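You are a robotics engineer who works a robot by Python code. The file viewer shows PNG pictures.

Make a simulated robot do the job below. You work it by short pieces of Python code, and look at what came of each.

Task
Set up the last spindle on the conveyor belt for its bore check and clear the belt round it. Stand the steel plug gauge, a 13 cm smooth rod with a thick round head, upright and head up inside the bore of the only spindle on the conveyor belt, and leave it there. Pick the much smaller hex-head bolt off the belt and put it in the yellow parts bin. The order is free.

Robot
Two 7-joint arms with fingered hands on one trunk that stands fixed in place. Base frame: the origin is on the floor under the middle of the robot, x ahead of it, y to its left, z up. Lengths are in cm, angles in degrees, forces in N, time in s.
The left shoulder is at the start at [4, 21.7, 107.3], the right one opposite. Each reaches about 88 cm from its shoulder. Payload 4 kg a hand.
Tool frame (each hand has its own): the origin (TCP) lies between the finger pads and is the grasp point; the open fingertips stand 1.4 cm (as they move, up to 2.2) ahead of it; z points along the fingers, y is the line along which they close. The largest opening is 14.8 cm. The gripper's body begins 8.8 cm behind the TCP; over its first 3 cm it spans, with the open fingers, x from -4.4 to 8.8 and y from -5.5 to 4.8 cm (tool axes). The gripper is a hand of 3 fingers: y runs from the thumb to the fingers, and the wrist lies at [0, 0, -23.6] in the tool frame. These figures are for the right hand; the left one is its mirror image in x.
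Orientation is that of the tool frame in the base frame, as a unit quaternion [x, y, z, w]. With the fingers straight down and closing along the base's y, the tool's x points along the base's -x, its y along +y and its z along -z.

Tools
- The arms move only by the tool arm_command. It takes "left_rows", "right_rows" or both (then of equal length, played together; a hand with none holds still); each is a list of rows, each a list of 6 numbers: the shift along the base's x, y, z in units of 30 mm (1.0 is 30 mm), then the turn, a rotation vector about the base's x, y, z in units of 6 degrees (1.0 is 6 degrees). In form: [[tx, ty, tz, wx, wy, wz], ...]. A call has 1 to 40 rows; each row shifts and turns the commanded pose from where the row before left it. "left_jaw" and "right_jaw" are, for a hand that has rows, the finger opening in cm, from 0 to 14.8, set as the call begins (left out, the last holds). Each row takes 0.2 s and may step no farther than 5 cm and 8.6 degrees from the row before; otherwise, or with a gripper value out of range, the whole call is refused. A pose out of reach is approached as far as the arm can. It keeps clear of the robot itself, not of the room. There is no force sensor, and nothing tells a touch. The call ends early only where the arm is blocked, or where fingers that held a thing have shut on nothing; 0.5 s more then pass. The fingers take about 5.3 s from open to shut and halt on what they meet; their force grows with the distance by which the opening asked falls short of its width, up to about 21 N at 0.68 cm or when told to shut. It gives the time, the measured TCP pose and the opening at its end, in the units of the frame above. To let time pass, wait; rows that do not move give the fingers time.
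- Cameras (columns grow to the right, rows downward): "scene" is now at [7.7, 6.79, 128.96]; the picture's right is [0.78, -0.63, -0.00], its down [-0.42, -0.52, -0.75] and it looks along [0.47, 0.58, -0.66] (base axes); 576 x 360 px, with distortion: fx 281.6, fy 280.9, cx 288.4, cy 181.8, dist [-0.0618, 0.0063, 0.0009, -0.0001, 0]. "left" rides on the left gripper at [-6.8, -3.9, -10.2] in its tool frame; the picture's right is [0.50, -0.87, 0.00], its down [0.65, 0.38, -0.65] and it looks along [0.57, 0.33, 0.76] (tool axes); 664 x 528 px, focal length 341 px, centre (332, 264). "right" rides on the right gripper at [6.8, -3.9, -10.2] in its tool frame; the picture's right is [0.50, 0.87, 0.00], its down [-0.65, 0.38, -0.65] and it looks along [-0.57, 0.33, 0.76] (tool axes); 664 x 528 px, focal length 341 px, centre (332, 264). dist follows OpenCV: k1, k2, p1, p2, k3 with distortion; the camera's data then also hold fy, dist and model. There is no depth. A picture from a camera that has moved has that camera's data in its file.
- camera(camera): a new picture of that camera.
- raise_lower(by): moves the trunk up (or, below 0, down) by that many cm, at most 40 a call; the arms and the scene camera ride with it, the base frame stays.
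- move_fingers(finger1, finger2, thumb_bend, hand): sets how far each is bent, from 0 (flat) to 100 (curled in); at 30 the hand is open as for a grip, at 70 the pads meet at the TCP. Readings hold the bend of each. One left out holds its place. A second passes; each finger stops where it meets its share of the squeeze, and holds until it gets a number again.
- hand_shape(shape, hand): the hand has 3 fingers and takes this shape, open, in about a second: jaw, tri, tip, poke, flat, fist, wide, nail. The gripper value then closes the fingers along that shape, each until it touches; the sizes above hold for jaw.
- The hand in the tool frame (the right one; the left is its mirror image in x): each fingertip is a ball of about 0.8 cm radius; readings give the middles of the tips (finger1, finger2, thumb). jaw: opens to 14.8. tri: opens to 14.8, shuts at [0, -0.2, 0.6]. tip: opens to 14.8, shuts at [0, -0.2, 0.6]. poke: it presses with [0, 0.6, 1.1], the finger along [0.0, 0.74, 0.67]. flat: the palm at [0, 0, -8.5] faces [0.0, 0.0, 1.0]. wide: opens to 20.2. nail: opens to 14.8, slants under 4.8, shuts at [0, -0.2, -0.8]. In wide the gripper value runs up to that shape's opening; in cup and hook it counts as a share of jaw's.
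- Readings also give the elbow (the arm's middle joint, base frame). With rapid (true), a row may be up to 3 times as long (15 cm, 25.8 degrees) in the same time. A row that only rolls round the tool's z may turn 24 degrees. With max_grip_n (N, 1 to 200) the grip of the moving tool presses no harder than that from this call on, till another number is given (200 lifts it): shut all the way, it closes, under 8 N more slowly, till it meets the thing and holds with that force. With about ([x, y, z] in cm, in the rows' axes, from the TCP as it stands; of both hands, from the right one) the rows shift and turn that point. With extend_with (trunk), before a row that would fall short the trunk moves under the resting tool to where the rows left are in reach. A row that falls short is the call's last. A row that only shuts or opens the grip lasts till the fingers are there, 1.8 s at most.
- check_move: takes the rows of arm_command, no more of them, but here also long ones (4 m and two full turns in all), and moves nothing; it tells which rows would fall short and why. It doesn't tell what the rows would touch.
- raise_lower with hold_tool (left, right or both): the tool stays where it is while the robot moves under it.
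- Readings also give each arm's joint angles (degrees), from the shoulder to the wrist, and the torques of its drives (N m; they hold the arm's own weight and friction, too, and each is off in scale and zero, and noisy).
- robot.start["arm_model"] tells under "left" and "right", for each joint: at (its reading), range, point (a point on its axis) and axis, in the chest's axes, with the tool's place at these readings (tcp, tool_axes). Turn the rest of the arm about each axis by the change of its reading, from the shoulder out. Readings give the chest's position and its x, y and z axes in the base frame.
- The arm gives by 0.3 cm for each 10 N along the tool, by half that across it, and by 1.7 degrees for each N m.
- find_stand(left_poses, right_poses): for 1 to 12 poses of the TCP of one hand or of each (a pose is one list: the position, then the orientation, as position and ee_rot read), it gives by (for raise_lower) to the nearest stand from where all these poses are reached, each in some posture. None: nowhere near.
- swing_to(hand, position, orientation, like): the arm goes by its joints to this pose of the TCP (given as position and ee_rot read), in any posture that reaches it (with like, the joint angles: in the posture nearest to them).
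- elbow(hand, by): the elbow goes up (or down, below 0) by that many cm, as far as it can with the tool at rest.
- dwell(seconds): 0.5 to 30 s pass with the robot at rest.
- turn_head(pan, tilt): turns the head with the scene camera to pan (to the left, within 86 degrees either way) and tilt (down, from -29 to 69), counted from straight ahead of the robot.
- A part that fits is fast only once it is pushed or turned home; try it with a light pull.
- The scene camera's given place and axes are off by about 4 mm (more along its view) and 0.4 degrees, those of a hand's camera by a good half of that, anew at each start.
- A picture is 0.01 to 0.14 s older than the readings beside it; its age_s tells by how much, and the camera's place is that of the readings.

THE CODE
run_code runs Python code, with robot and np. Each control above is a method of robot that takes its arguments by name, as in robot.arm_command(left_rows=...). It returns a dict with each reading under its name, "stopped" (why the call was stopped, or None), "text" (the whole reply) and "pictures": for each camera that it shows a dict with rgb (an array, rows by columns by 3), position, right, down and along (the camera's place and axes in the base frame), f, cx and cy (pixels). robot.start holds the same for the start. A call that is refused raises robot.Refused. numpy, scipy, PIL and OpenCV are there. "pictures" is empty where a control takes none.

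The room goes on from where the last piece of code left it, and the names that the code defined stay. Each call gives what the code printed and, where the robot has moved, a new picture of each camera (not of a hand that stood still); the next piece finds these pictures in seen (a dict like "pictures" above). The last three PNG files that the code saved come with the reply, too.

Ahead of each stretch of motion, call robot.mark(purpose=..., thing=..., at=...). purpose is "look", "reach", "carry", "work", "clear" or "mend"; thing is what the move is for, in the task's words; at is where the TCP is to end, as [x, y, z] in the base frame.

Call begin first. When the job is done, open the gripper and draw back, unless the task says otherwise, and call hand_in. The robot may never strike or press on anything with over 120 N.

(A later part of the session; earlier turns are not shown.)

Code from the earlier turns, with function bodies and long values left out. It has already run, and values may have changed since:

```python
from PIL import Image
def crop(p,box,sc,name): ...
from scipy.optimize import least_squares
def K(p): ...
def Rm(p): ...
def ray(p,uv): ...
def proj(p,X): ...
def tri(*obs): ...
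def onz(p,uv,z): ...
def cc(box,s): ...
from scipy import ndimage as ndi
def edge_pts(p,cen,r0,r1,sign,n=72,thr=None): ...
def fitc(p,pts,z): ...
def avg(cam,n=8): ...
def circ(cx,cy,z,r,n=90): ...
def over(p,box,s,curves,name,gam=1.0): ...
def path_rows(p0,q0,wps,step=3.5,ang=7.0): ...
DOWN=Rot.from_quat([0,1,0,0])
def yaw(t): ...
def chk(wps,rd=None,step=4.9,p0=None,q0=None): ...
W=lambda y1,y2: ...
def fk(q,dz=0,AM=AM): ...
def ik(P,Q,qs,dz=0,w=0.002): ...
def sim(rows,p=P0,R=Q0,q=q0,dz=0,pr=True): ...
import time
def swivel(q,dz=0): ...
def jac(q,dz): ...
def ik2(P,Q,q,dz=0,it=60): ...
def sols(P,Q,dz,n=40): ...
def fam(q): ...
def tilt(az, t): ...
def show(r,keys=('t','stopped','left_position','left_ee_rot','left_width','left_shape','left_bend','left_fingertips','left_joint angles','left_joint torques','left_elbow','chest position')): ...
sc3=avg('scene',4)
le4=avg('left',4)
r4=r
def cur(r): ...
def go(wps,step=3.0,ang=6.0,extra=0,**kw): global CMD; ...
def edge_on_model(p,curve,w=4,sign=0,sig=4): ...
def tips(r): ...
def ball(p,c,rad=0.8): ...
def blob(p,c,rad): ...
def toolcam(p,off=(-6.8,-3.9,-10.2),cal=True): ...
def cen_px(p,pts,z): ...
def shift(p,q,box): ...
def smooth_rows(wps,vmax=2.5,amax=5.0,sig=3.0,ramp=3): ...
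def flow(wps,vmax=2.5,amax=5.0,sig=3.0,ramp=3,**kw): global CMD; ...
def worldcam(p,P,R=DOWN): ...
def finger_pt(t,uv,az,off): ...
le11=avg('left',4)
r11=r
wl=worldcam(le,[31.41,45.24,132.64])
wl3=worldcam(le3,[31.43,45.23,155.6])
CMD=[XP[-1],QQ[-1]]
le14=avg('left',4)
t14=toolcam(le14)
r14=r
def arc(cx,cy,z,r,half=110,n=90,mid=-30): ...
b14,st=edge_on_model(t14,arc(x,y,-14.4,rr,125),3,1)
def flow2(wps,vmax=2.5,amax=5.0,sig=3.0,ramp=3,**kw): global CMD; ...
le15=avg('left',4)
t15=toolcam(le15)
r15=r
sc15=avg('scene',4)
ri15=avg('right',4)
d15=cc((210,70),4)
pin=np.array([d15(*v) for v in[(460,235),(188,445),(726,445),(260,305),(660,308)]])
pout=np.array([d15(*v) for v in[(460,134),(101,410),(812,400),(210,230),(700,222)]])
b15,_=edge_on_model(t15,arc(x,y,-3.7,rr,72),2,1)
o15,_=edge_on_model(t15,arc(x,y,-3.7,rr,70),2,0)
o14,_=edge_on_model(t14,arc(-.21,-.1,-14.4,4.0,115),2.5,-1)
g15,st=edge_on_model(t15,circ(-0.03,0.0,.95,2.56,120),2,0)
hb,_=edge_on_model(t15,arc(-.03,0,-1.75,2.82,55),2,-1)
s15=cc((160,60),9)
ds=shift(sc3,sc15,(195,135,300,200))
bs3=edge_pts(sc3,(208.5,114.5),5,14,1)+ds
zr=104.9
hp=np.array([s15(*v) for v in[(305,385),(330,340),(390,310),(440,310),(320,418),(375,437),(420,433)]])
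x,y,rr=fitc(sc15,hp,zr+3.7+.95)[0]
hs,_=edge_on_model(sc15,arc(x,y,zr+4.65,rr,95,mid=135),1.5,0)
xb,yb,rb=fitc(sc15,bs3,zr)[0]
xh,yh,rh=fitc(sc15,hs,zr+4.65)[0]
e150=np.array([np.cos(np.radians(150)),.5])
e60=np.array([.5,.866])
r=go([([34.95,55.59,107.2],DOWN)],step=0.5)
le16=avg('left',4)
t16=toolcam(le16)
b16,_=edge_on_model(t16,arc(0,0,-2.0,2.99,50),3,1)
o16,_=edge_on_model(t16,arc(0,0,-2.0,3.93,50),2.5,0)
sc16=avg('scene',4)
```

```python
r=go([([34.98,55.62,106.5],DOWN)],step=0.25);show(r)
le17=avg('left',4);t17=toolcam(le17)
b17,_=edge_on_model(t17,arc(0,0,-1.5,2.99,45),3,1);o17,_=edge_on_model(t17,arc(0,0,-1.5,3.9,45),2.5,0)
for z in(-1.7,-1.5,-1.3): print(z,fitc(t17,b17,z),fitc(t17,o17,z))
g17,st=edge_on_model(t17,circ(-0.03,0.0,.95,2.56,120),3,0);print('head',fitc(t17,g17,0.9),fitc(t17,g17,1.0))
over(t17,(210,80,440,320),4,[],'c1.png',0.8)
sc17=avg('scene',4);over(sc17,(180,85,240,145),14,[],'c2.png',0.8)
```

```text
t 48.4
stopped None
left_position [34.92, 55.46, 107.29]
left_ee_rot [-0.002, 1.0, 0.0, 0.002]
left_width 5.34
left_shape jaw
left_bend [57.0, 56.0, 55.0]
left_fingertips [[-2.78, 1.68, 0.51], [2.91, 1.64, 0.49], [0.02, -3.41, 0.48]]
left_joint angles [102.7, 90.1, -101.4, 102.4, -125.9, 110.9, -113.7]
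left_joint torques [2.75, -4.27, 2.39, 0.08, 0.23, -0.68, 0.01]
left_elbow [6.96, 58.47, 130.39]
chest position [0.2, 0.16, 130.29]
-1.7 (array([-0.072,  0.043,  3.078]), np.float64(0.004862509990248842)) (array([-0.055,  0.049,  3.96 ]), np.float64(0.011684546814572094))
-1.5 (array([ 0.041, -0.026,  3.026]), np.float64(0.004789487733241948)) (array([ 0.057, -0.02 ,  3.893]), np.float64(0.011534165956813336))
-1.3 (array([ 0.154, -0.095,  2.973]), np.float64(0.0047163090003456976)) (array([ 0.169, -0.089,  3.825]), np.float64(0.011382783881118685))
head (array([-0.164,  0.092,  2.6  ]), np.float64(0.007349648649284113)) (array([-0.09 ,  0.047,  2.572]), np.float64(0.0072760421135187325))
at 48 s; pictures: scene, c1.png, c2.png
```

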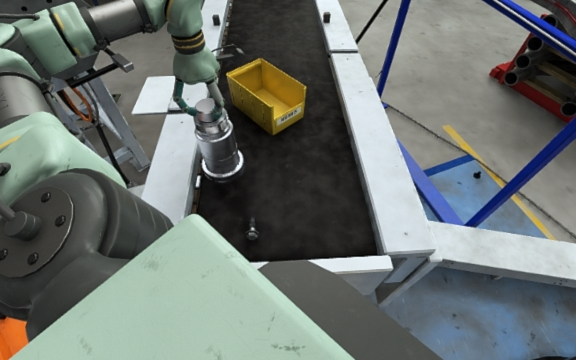

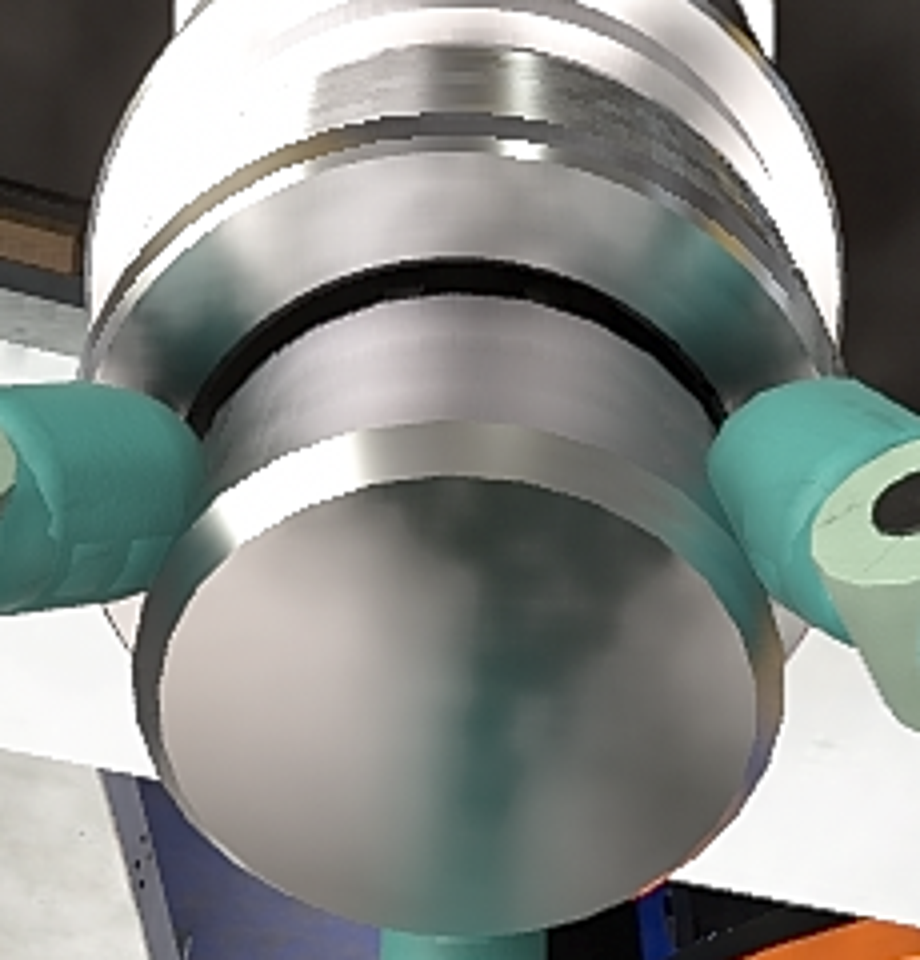

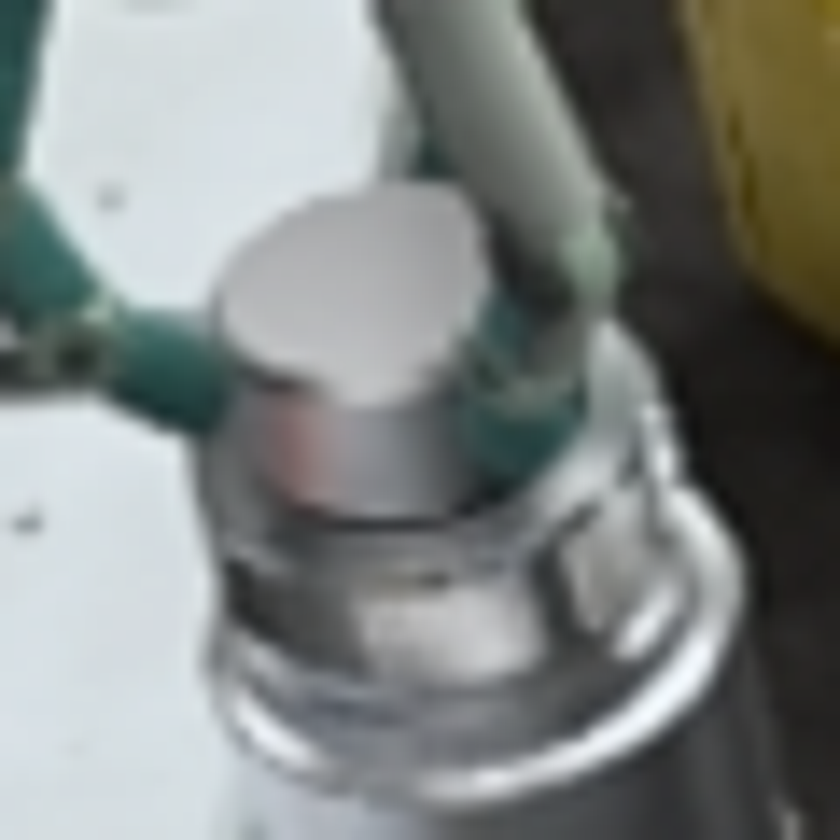

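```python
over(le17,(245,125,410,200),8,[],'c1.png',0.45)
over(le15,(245,115,410,195),8,[],'c2.png',0.45)
over(t14,(278,60,385,165),10,[arc(-.13,-.148,-14.1,2.985,130,50),arc(-.13,-.148,-14.25,2.85,130,50)],'c3.png',0.5)
def prof(t,c,z,az,rs):
    G=t['f32'].mean(2);out=[]
    for rr_ in rs:
        U=proj(t,arc(c[0],c[1],z-max(0,2.99-rr_),rr_,8,15,az));out.append(ndi.map_coordinates(G,[U[:,1],U[:,0]],order=1).mean())
    return np.round(out).astype(int)
rs=np.arange(2.66,3.1,0.03);print(rs)
for az in(-30,10,-70,30,-90): print('15',az,prof(t15,(0.065,0.077),-3.4,az,rs))
for az in(60,-120,100,-160): print('14',az,prof(t14,(-.13,-.148),-14.1,az,rs))
```

```text
[2.66 2.69 2.72 2.75 2.78 2.81 2.84 2.87 2.9  2.93 2.96 2.99 3.02 3.05
 3.08]
15 -30 [  6   6   6   6   6   6   5   6   9  14  36  92 140 133 131]
15 10 [  5   5   5   5   5   5   4   7  18  22  26  74 122 121 118]
15 -70 [ 1  1  1  1  1  1  1  3  9 11 20 51 76 73 71]
15 30 [  8   8   9   9  10  10   9  14  34  36  50 155 242 244 239]
15 -90 [  6   3   2   2   2   2   1   6  19  21  37 117 182 178 174]
14 60 [ 23  23  23  23  22  20  18  30  65  90 104 148 209 252 255]
14 -120 [ 34  33  33  33  33  33  30  28  37  49  82 146 205 240 253]
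14 100 [ 57  55  52  49  48  46  44  44  50  53  72 134 197 238 250]
14 -160 [ 58  59  60  61  60  54  52  83 176 244 255 241 202 157 139]
at 48 s; pictures: c1.png, c2.png, c3.png
```

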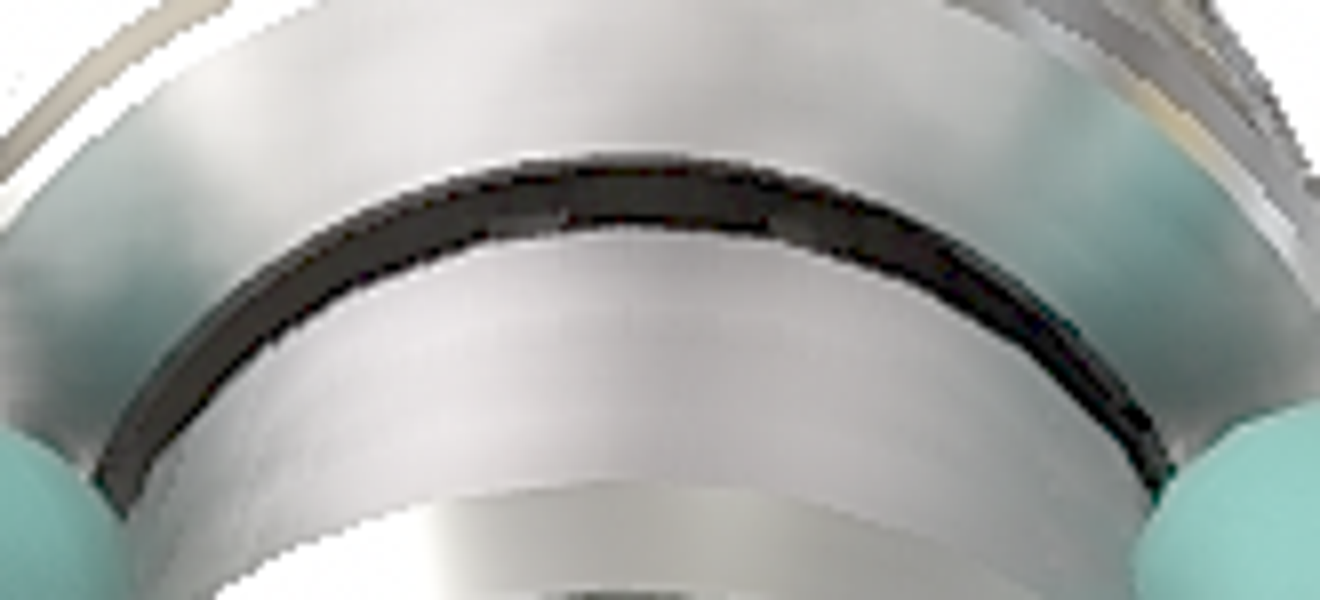

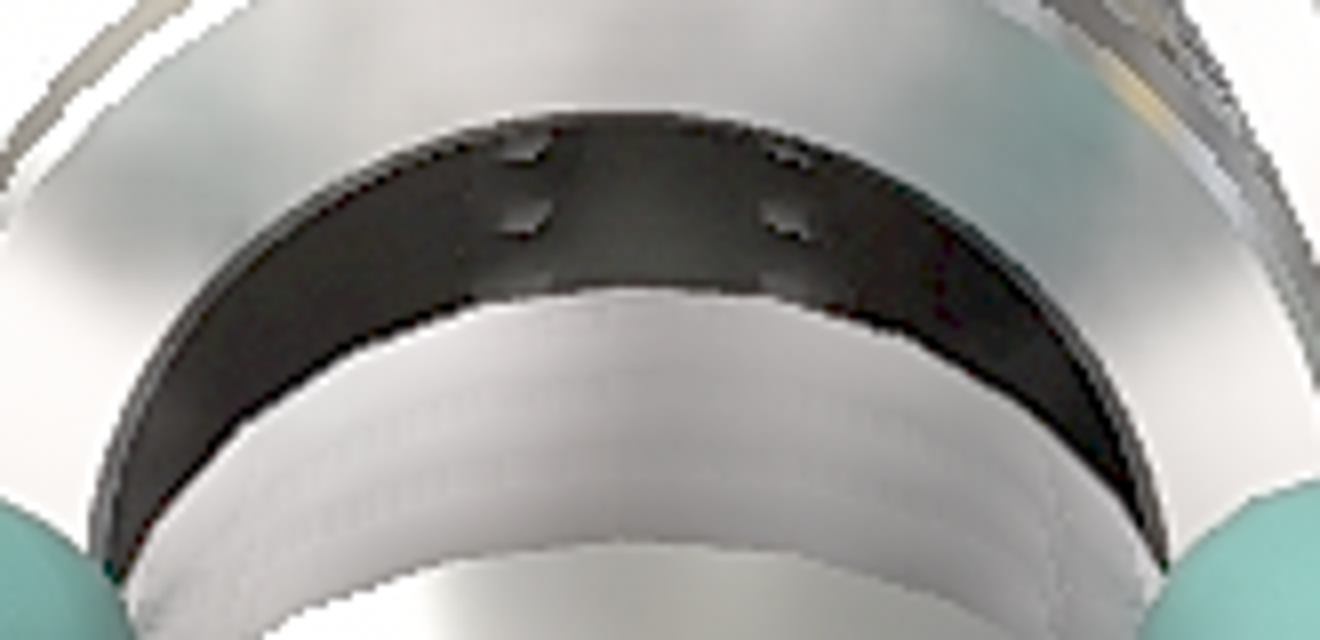

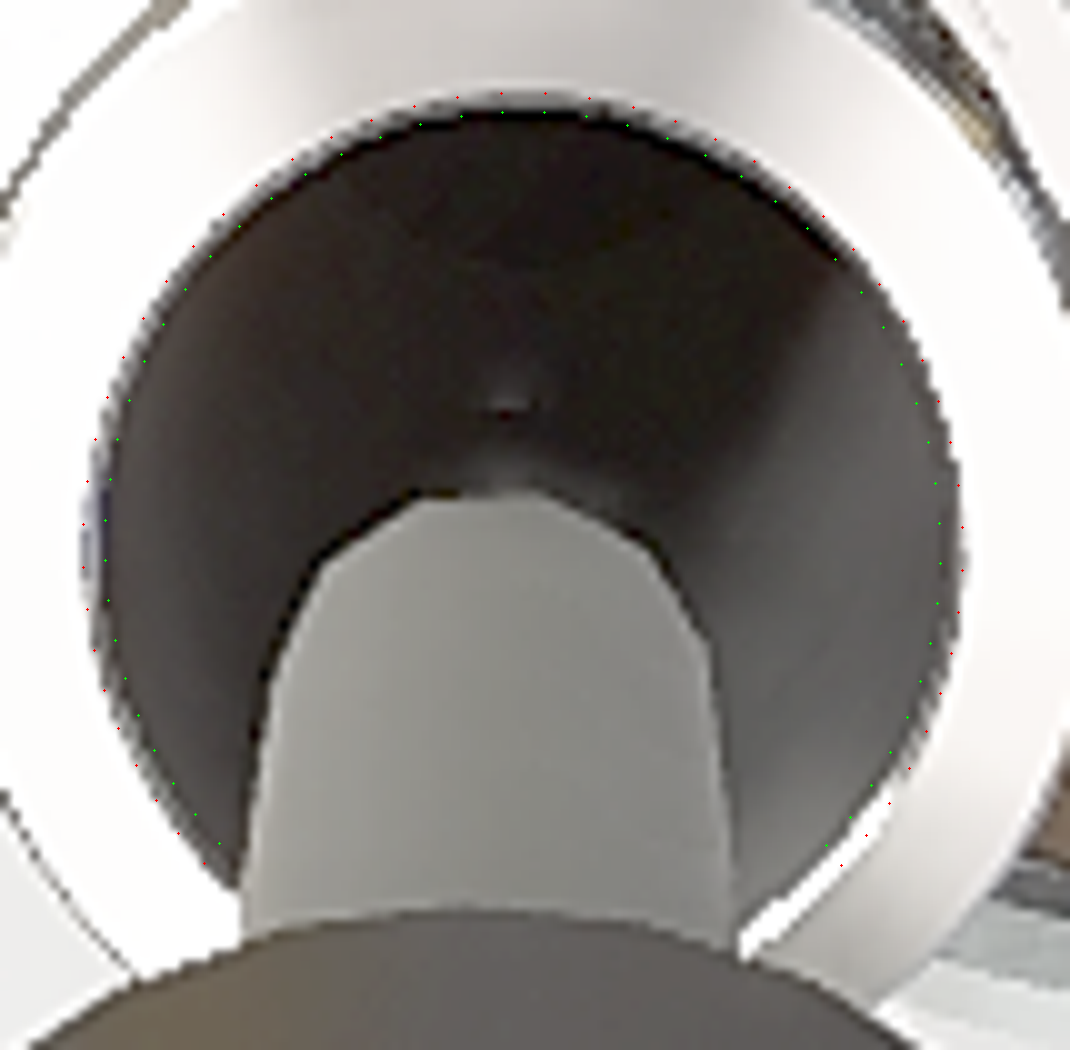

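```python
o,d=ray(t14,(330,86.5));c_=np.array([-.13,-.148]);ss=np.arange(20,70,.05);X=o+ss[:,None]*d
print('floor z',119.27+X[np.argmax(((X[:,:2]-c_)@e150)>2.88),2])
robot.mark(purpose="work",thing="steel plug gauge",at=[34.98,55.62,106.9])
C0=np.array([34.98,55.62,106.9]);E=np.r_[-e150,0]
def rimfit(t,z0=-2.1):
    bi,_=edge_on_model(t,arc(0,0,z0,2.99,45),5,1);
    x,y,rr=fitc(t,bi,z0)[0];bi,_=edge_on_model(t,arc(x,y,z0,rr,48),2,1)
    hb,_=edge_on_model(t,arc(-.05,0,-1.7,2.85,48),3,-1)
    def fx(pts,z,rad):
        P=np.array([onz(t,u,z) for u in pts])[:,:2];return least_squares(lambda q:np.linalg.norm(P-q,axis=1)-rad,[0,0],loss='soft_l1',f_scale=.02).x
    dd=fx(hb,z0+.28,2.85)-fx(bi,z0,2.99);return dd@e150,dd@e60
print('head-bore (far,left)',rimfit(t16,-2.17),rimfit(t17))
r=go([(C0,DOWN)],step=0.5) if False else None
rows=path_rows(CMD[0],DOWN,[(C0,DOWN)],0.5)+path_rows(C0,DOWN,[(C0+0.3*E,DOWN)],0.06)
r=robot.arm_command(left_rows=rows);CMD=[C0+0.3*E,DOWN];show(r)
le18=avg('left',4);t18=toolcam(le18);print(rimfit(t18))
over(le18,(245,125,410,200),8,[],'c1.png',0.45)
```

```text
floor z 84.62730436291706
head-bore (far,left) (np.float64(0.10217006770196904), np.float64(-0.048767384059103)) (np.float64(0.08860506100855446), np.float64(-0.05001033457511411))
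t 50.2
stopped None
left_position [35.14, 55.34, 107.13]
left_ee_rot [0.001, 1.0, -0.001, -0.002]
left_width 5.35
left_shape jaw
left_bend [57.0, 56.0, 55.0]
left_fingertips [[-2.84, 1.72, 0.6], [2.93, 1.64, 0.52], [0.02, -3.41, 0.48]]
left_joint angles [102.6, 89.7, -101.2, 102.4, -126.0, 111.6, -113.7]
left_joint torques [5.8, -6.13, 6.65, 1.08, 0.54, -0.75, 0.16]
left_elbow [7.34, 58.57, 130.75]
chest position [0.19, 0.42, 130.29]
(np.float64(0.12148936642261954), np.float64(-0.013653959539721438))
at 50 s; pictures: scene, c1.png
```

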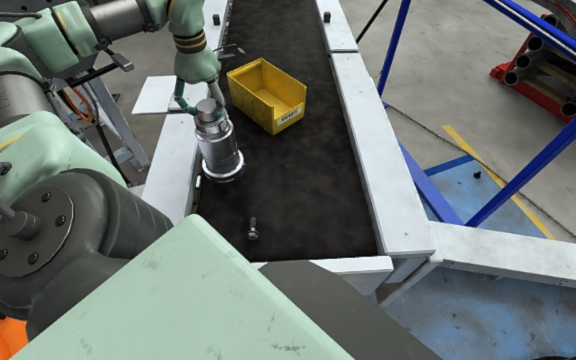

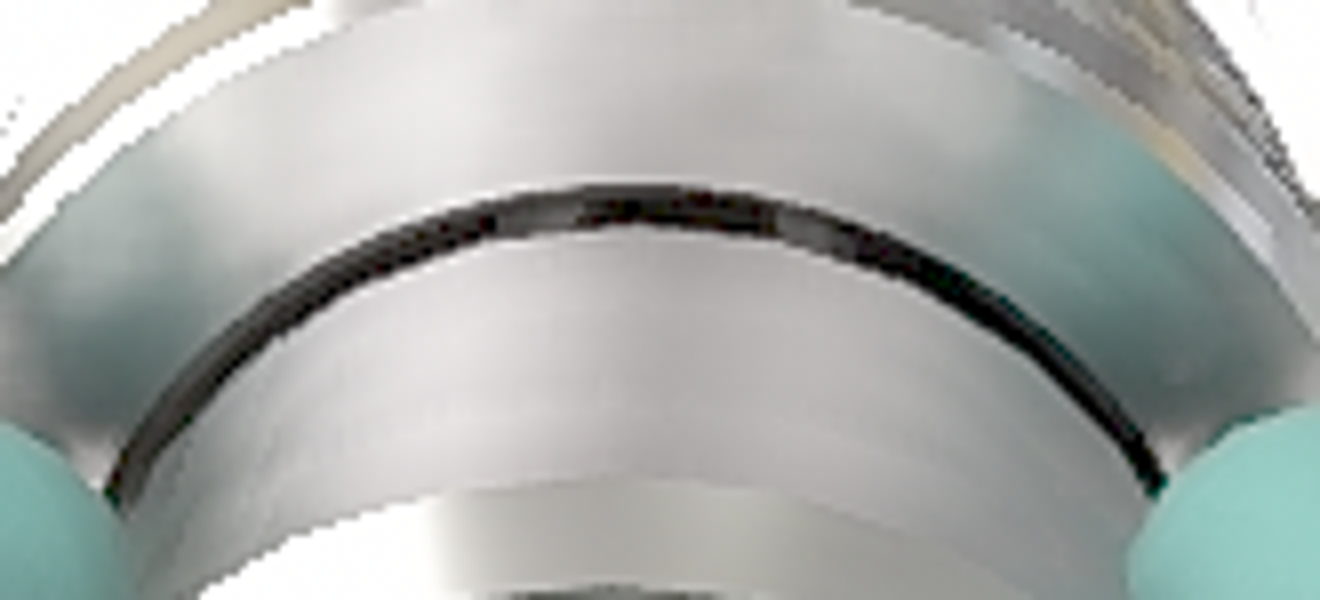

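```python
sc18=avg('scene',6)
def sub(p,box,s,gam=0.7):
    im=Image.fromarray((255*(p['f32']/255.)**gam).astype(np.uint8)).crop(box);return np.array(im.resize((im.width*s,im.height*s),Image.BICUBIC))
Image.fromarray(np.hstack([sub(p,(188,92,232,136),12) for p in(sc16,sc17,sc18)])).save('c2.png')
Image.fromarray(np.hstack([sub(p,(225,50,430,320),4) for p in(le17,le18)])).save('c1.png')
for p in(sc16,sc17,sc18):
    print('scene head',shift(sc16,p,(197,97,213,116)),'spindle',shift(sc16,p,(196,128,245,185)))
def silw(p,y0,y1):
    G=p['f32'].mean(2);L=[];R=[]
    for y in range(y0,y1):
        v=G[y];dv=ndi.gaussian_filter1d(v,0.8,order=1)
        i=225+np.argmax(dv[225:262]);j=395+np.argmin(dv[395:430])
        f=lambda k:k+0.5*(dv[k-1]-dv[k+1])/(dv[k-1]-2*dv[k]+dv[k+1])
        L.append((f(i),y));R.append((f(j),y))
    return np.array(L+R)
# shoulder circle of the spindle (wide, sharp silhouette)
for nm,t,z in(('15',t15,-3.4),('16',t16,-2.17),('17',t17,-2.1),('18',t18,-2.1)):
    pts=silw(t,92,118);e_,_=edge_on_model(t,arc(0,0,z,3.93,45),3,0)
    col=t['f32'].mean(2)[125:162,322:331].mean(1);dv=ndi.gaussian_filter1d(np.interp(np.arange(0,36,.1),np.arange(37),col),5,order=1)
    ya,yb_=125+np.argmin(dv)/10,125+np.argmax(dv)/10
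    print(nm,'rim y',ya,'head y',yb_,'sil L,R',pts[:26,0].mean(),pts[26:,0].mean(),'gap if 0.28 above',(onz(t,(326,yb_),z+.28)-onz(t,(326,ya),z))[:2]@e150)
```

```text
scene head [ 0. -0.] spindle [ 0. -0.]
scene head [0.323 0.099] spindle [ 0.162 -0.203]
scene head [1.665 0.219] spindle [ 0.465 -0.146]
15 rim y 128.5 head y 150.5 sil L,R 242.60641002099572 405.09044616609276 gap if 0.28 above 0.7553996254346993
16 rim y 141.5 head y 151.3 sil L,R 243.1204598196114 407.16228243900736 gap if 0.28 above 0.2454931444137755
17 rim y 143.7 head y 153.3 sil L,R 243.46854016657832 405.24510567233364 gap if 0.28 above 0.2372309409618019
18 rim y 147.6 head y 153.1 sil L,R 244.4557145869731 404.5159813234762 gap if 0.28 above 0.08719394097049071
at 50 s; pictures: c2.png, c1.png
```

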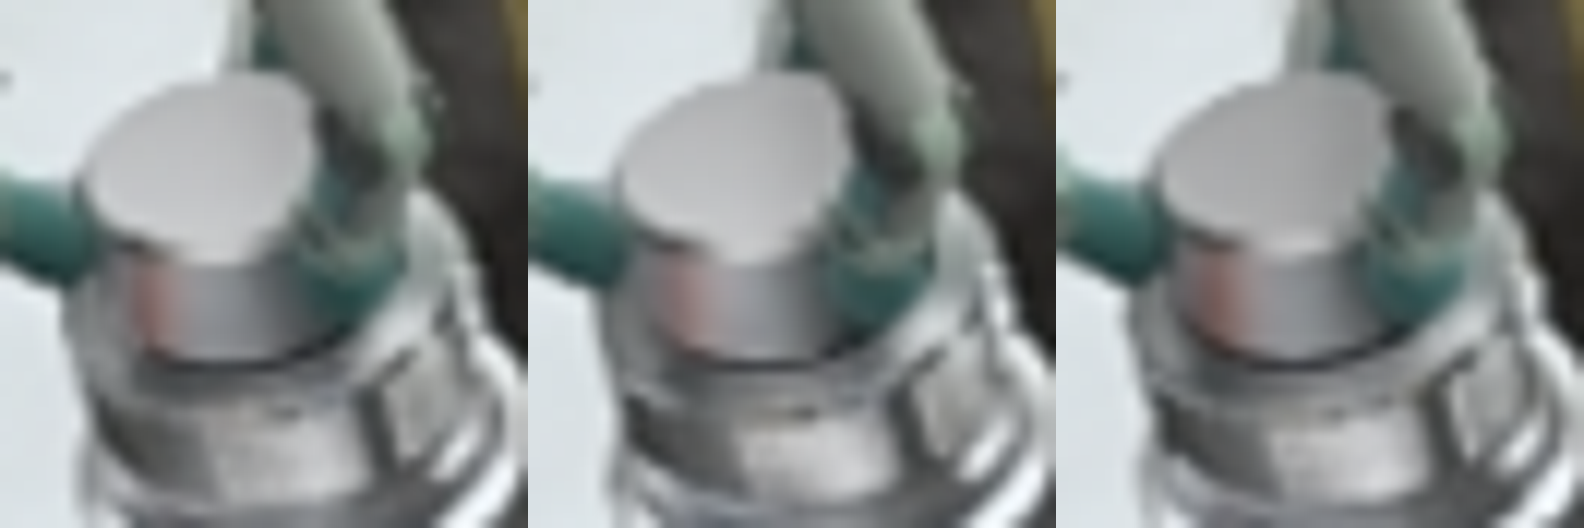

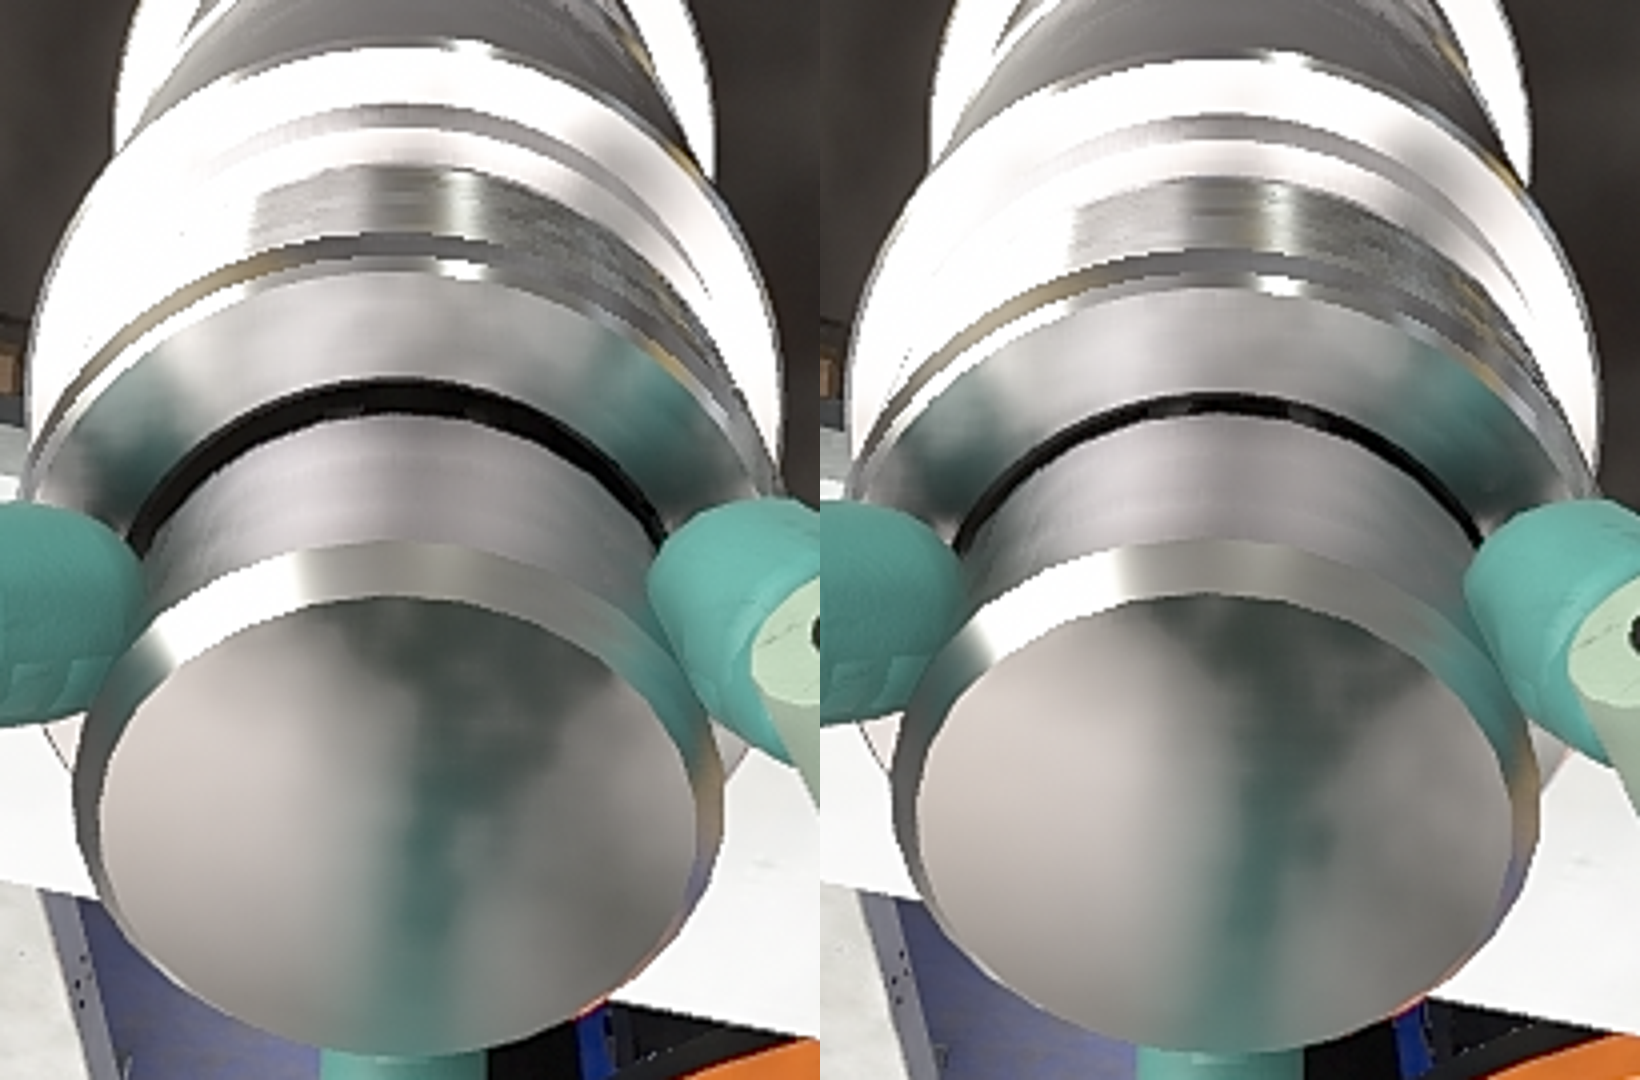

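```python
def ringpts(t,x,y,z):
    n_,_=edge_on_model(t,arc(x,y,z,3.93,52,60),2,0)
    f1,s1=edge_on_model(t,circ(x,y,z,4.03,361),4,0,sig=3)
    return n_,f1
def edge_x(p,y,x0,x1):
    v=p['f32'].mean(2)[y,x0:x1];k=np.argmin(v[1:-1])+1
    return x0+k+0.5*(v[k-1]-v[k+1])/(v[k-1]-2*v[k]+v[k+1])
for nm,p,t in(('16',le16,t16),('17',le17,t17),('18',le18,t18)):
    Lp=np.array([(edge_x(p,y,int(233+(y-232)*.55),int(241+(y-232)*.2)),y) for y in range(233,240)])
    col=t['f32'].mean(2)[125:162,322:331].mean(1);dv=ndi.gaussian_filter1d(np.interp(np.arange(0,36,.1),np.arange(37),col),5,order=1);ya=125+np.argmin(dv)/10
    c0_=onz(t,(326,ya),-2.1)[:2]+2.99*e150
    bi,_=edge_on_model(t,arc(*c0_,-2.1,2.99,50),1.8,1)
    out=[]
    for z in(-2.3,-2.1,-1.9):
        P=np.array([onz(t,u,z) for u in bi])[:,:2];cc_=least_squares(lambda q:np.linalg.norm(P-q,axis=1)-2.99,[0,0],loss='soft_l1',f_scale=.02).x
        out.append(round(float(np.mean([np.linalg.norm(onz(t,u,z-.1)[:2]-cc_) for u in Lp])),3))
    print(nm,Lp[:,0].round(1),'outer radius implied at z=-2.3,-2.1,-1.9',out,'lateral',cc_@e60)
    hb,_=edge_on_model(t,arc(*(onz(t,(326,153 if nm!='16' else 151.3),-1.8)[:2]+2.85*e150),-1.8,2.85,50),1.8,-1)
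    P=np.array([onz(t,u,-1.8) for u in hb])[:,:2];print('   head lateral',least_squares(lambda q:np.linalg.norm(P-q,axis=1)-2.85,[0,0],loss='soft_l1',f_scale=.02).x@e60)
Image.fromarray(np.hstack([sub(p,(228,222,256,254),18,1.5) for p in(le16,le17,le18)])).save('c1.png')
```

```text
16 [238.1 239.  239.9 236.5 237.9 237.6 238. ] outer radius implied at z=-2.3,-2.1,-1.9 [4.113, 4.029, 3.944] lateral 0.005443567576029189
   head lateral -0.037767345566492166
17 [236.1 237.  237.2 238.  238.9 239.1 240. ] outer radius implied at z=-2.3,-2.1,-1.9 [4.083, 4.001, 3.917] lateral 0.012775655024898153
   head lateral -0.02198978370423883
18 [235.9 236.  236.8 237.  237.9 238.  239. ] outer radius implied at z=-2.3,-2.1,-1.9 [4.085, 4.003, 3.922] lateral 0.005713135274249127
   head lateral -0.010678643325752621
at 50 s; pictures: c1.png
```

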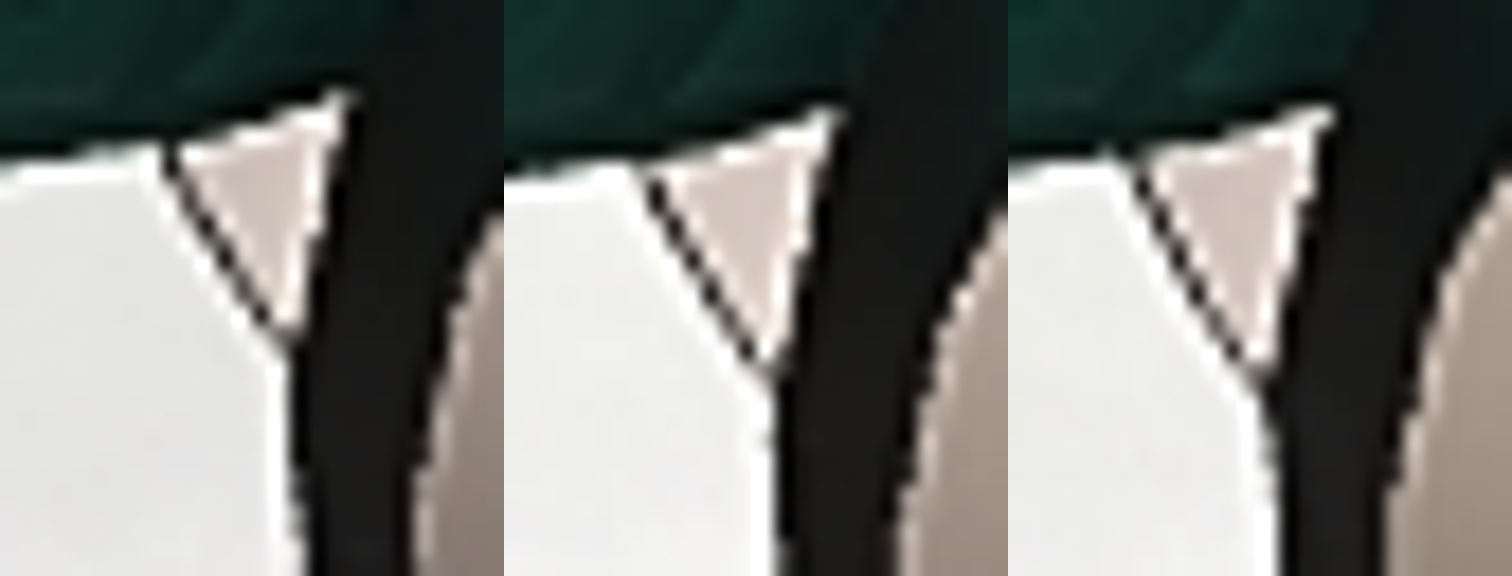

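```python
robot.mark(purpose="clear",thing="steel plug gauge",at=[35.07,55.57,111.5])
r=go([(C0+0.1*E+[0,0,0.35],DOWN)],step=0.5,extra=4,left_jaw=8.5);show(r)
le19=avg('left',4);t19=toolcam(le19);sc19=avg('scene',6);r19=r
Image.fromarray(np.hstack([sub(p,(188,92,232,136),12) for p in(sc18,sc19)])).save('c2.png')
Image.fromarray(np.hstack([sub(p,(215,50,440,320),3) for p in(le18,le19)])).save('c1.png')
```

```text
t 51.6
stopped None
left_position [35.13, 55.41, 107.18]
left_ee_rot [-0.001, 1.0, 0.0, 0.001]
left_width 8.41
left_shape jaw
left_bend [47.0, 47.0, 47.0]
left_fingertips [[-4.29, 2.5, 0.64], [4.39, 2.52, 0.6], [-0.01, -4.97, 0.61]]
left_joint angles [102.5, 90.2, -101.2, 102.9, -126.0, 111.0, -113.2]
left_joint torques [5.99, -3.88, 5.93, -0.06, -0.02, -0.02, 0.01]
left_elbow [6.93, 58.2, 130.44]
chest position [0.34, 0.32, 130.28]
at 52 s; pictures: scene, left, c2.png, c1.png
```

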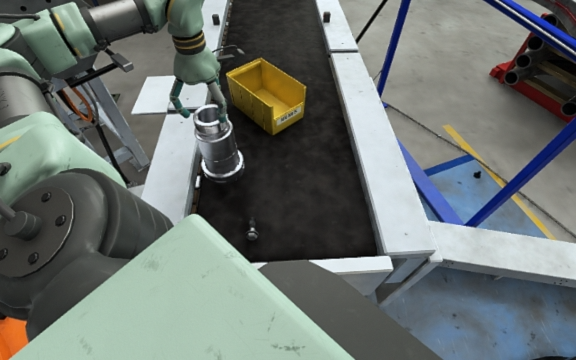

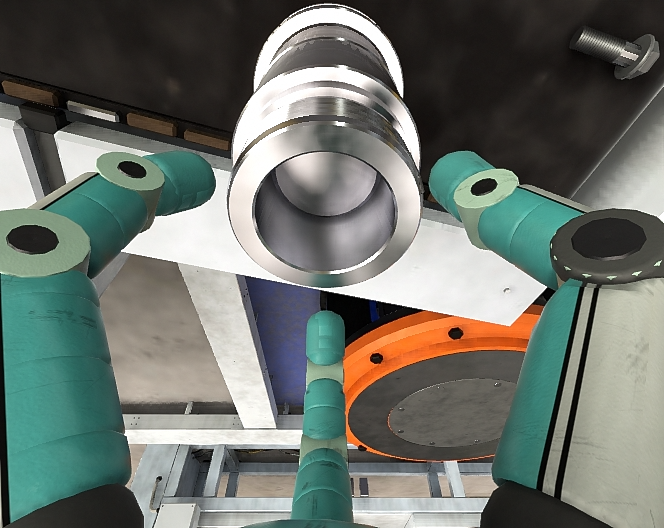

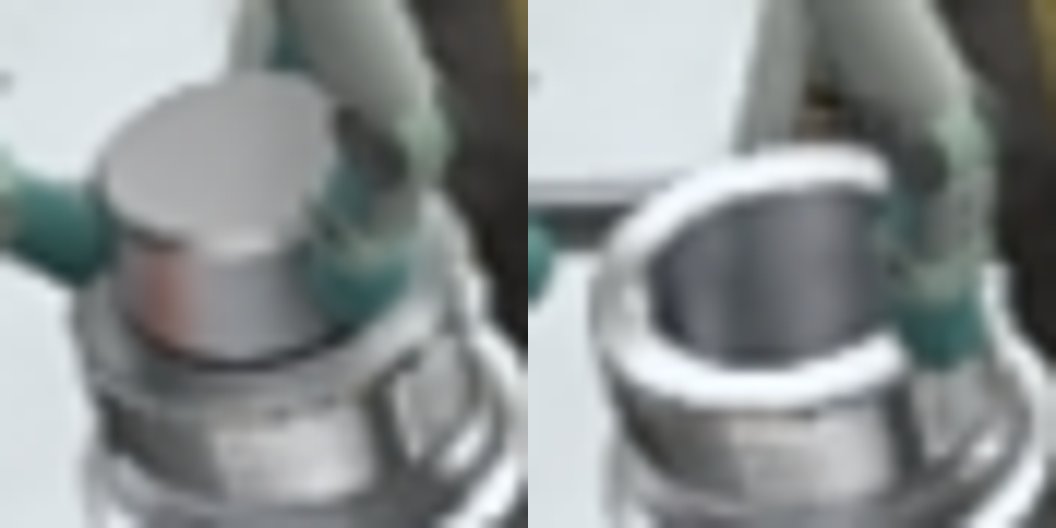

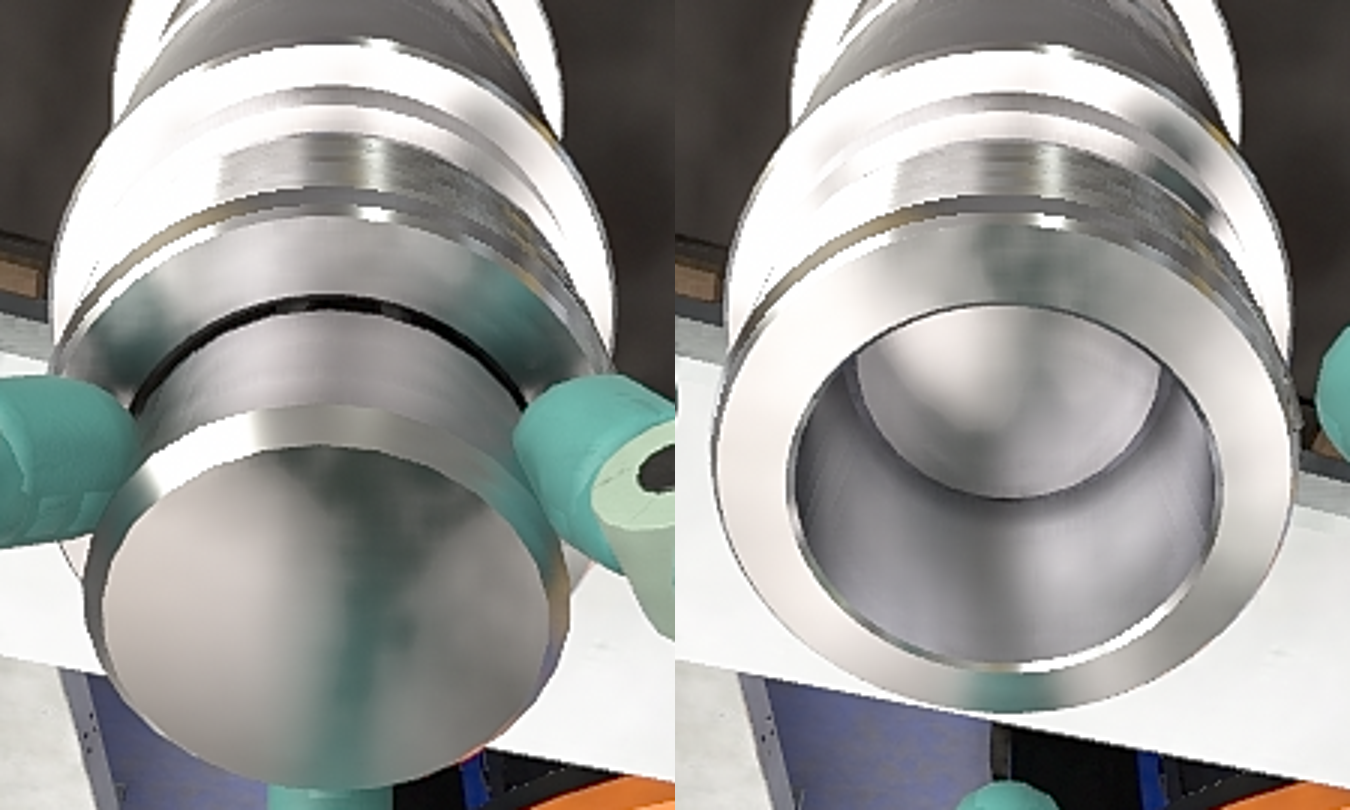

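```python
def head_depth(t,P_z):
    G=t['f32'].mean(2)
    bi,_=edge_on_model(t,circ(-.2,.1,-2.1,2.99,120),4,0);print('rim',fitc(t,bi,-2.1))
    col=G[160:262,322:331].mean(1);dv=ndi.gaussian_filter1d(np.interp(np.arange(0,101,.1),np.arange(102),col),5,order=1);yf=160+np.argmin(dv)/10
    c_=fitc(t,bi,-2.1)[0][:2];o,d=ray(t,(326,yf));s_=(2.55-(o[:2]-c_)@e150)/(d[:2]@e150);z=(o+s_*d)[2]
    e_,_=edge_on_model(t,arc(*c_,z,2.55,80,mid=150),2.5,-1);print('far edge y',yf,'top z',z+P_z,fitc(t,e_,z))
head_depth(t19,107.2)
time.sleep(2);le20=avg('left',4);head_depth(toolcam(le20),107.2)
# floor seen earlier from above
d3=cc((228,20),12)
for v in[(408,175),(432,255),(480,315),(545,358)]:
    o,d=ray(wl3,d3(*v));ss=np.arange(64,110,.05);X=o+ss[:,None]*d;rad=np.linalg.norm(X[:,:2]-[34.92,55.41],axis=1);k=np.argmin(rad);print('floor',X[k+np.argmax(rad[k:]>2.88),2])
Image.fromarray(np.clip(le14['f32'][60:130,280:382]*12,0,255).astype(np.uint8)).resize((1020,700),Image.BICUBIC).save('c1.png')
over(le20,(225,110,430,295),5,[],'c2.png',0.7)
```

```text
rim (array([-0.271,  0.206,  3.015]), np.float64(0.031832761777173646))
far edge y 215.5 top z 100.7865853365574 (array([-0.24 ,  0.156,  2.603]), np.float64(0.006494765255788515))
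rim (array([-0.271,  0.205,  3.015]), np.float64(0.030745823922109672))
far edge y 215.5 top z 100.78718861100727 (array([-0.24 ,  0.155,  2.602]), np.float64(0.006452679762906088))
floor 84.14070549477417
floor 84.23675960117329
floor 83.94974253725427
floor 83.98794807197777
at 52 s; pictures: c1.png, c2.png
```

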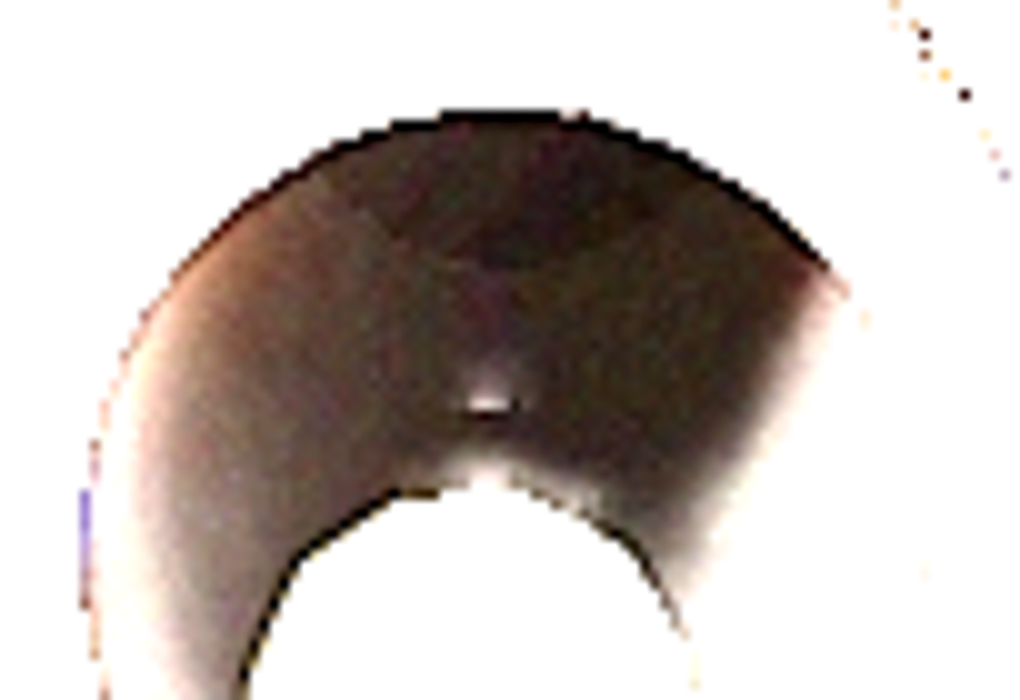

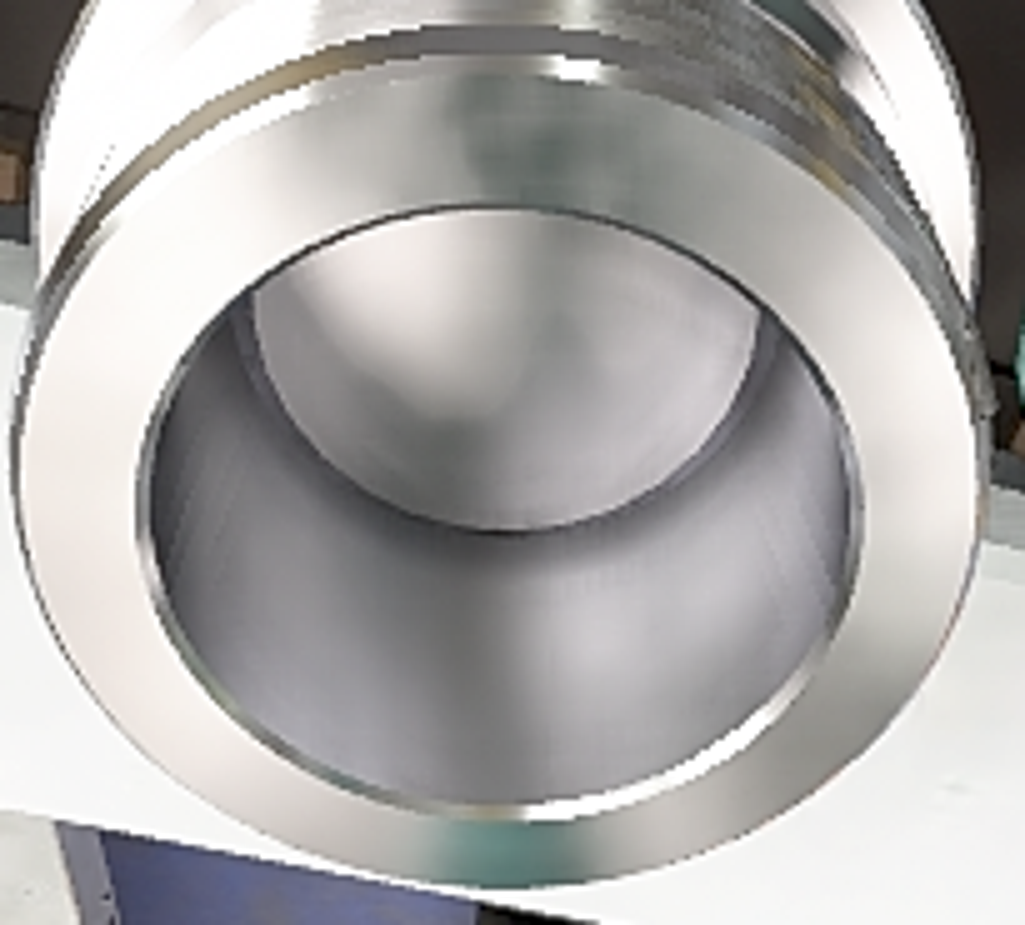

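```python
d_=cc((175,0),7)
def ringz(cam,pts,C=(34.93,55.48)):
    f=lambda q:[np.linalg.norm(onz(cam,u,q[0])[:2]-C)-q[1] for u in pts]
    r_=least_squares(f,[90,5]);return r_.x,np.abs(r_.fun).max()
print('flange top',ringz(wl,[d_(*v) for v in[(268,225),(350,112),(520,55),(700,130),(830,320),(848,480),(770,650)]]))
print('shoulder',ringz(wl,[d_(*v) for v in[(120,400),(230,258),(380,230),(560,315),(680,470),(715,650),(660,800)]]))
# bolt from hand-camera views
w4=worldcam(le4,[36.52,16.22,105.95],cur(r4)[1]);w14=worldcam(le14,[35.05,55.58,119.27],cur(r14)[1]);w15=worldcam(le15,[34.86,55.45,108.58],cur(r15)[1]);w11=worldcam(le11,[36.28,18.74,96.46],cur(r11)[1])
Image.fromarray(np.hstack([sub(le14,(500,0,600,80),6,.6),sub(le15,(555,5,655,85),6,.6),sub(le11,(185,275,285,355),6,.6)])).save('c1.png')
```

```text
flange top (array([87.037,  5.938]), np.float64(0.06237428110324217))
shoulder (array([100.479,   4.784]), np.float64(0.07187995767855959))
at 52 s; pictures: c1.png
```

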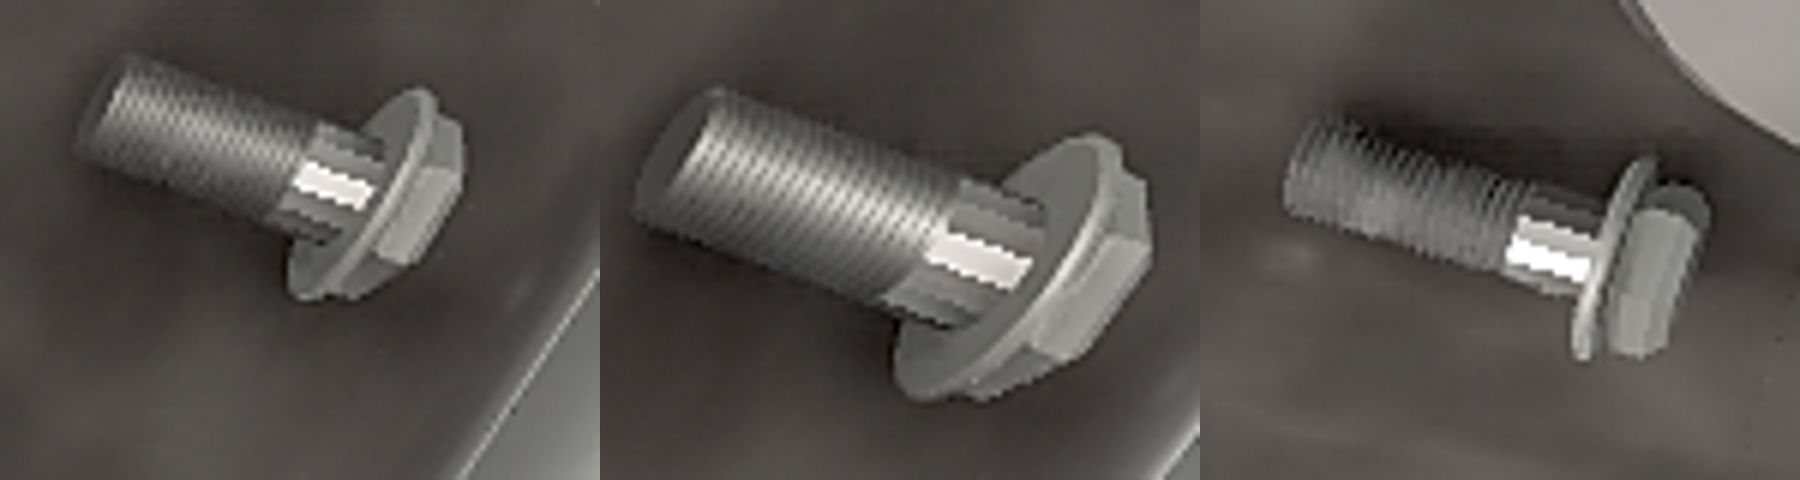

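```python
BC=np.array([34.95,55.62]);T=BC-5.55*np.array([.866,.5])
robot.mark(purpose="work",thing="steel plug gauge",at=[float(T[0]),float(T[1]),101.7])
rows,XP,QQ=smooth_rows([([34.2,55.05,108.2],DOWN),([*T,108.2],DOWN),([*T,102.9],DOWN)],1.3,sig=0.7,ramp=1);print(XP)
rows+=path_rows([*T,102.9],DOWN,[([*T,101.7],DOWN)],0.31)
t=robot.check_move(left_rows=rows)['text'];print(t);assert 'every row' in t
r=robot.arm_command(left_rows=rows);CMD=[np.array([*T,101.7]),DOWN];show(r)
le21=avg('left',4);t21=toolcam(le21);r21=r
over(le21,(0,60,400,460),2,[],'c1.png',0.7)
```

```text
[[ 35.067  55.57  107.25 ]
 [ 34.662  55.33  107.647]
 [ 33.739  54.803 108.133]
 [ 32.66   54.213 108.199]
 [ 31.559  53.614 108.198]
 [ 30.573  53.079 108.063]
 [ 30.172  52.86  107.264]
 [ 30.144  52.845 106.04 ]
 [ 30.144  52.845 104.784]
 [ 30.144  52.845 103.528]
 [ 30.144  52.845 102.9  ]]
every row is in reach
left fingertips at the last pose, as now bent (base frame): [[34.4, 55.2, 101.1], [25.7, 55.2, 101.0], [30.1, 47.7, 101.0]]
t 54.7
stopped None
left_position [30.08, 52.64, 101.88]
left_ee_rot [0.0, 1.0, 0.003, 0.005]
left_width 8.42
left_shape jaw
left_bend [47.0, 47.0, 47.0]
left_fingertips [[-4.33, 2.63, 0.51], [4.39, 2.52, 0.6], [-0.01, -4.97, 0.61]]
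left_joint angles [104.4, 97.3, -111.4, 115.2, -126.5, 100.9, -102.6]
left_joint torques [2.26, -3.77, 4.68, 0.14, 0.12, 0.0, 0.04]
left_elbow [2.38, 57.99, 128.83]
chest position [0.27, 0.23, 130.22]
at 55 s; pictures: scene, left, c1.png
```

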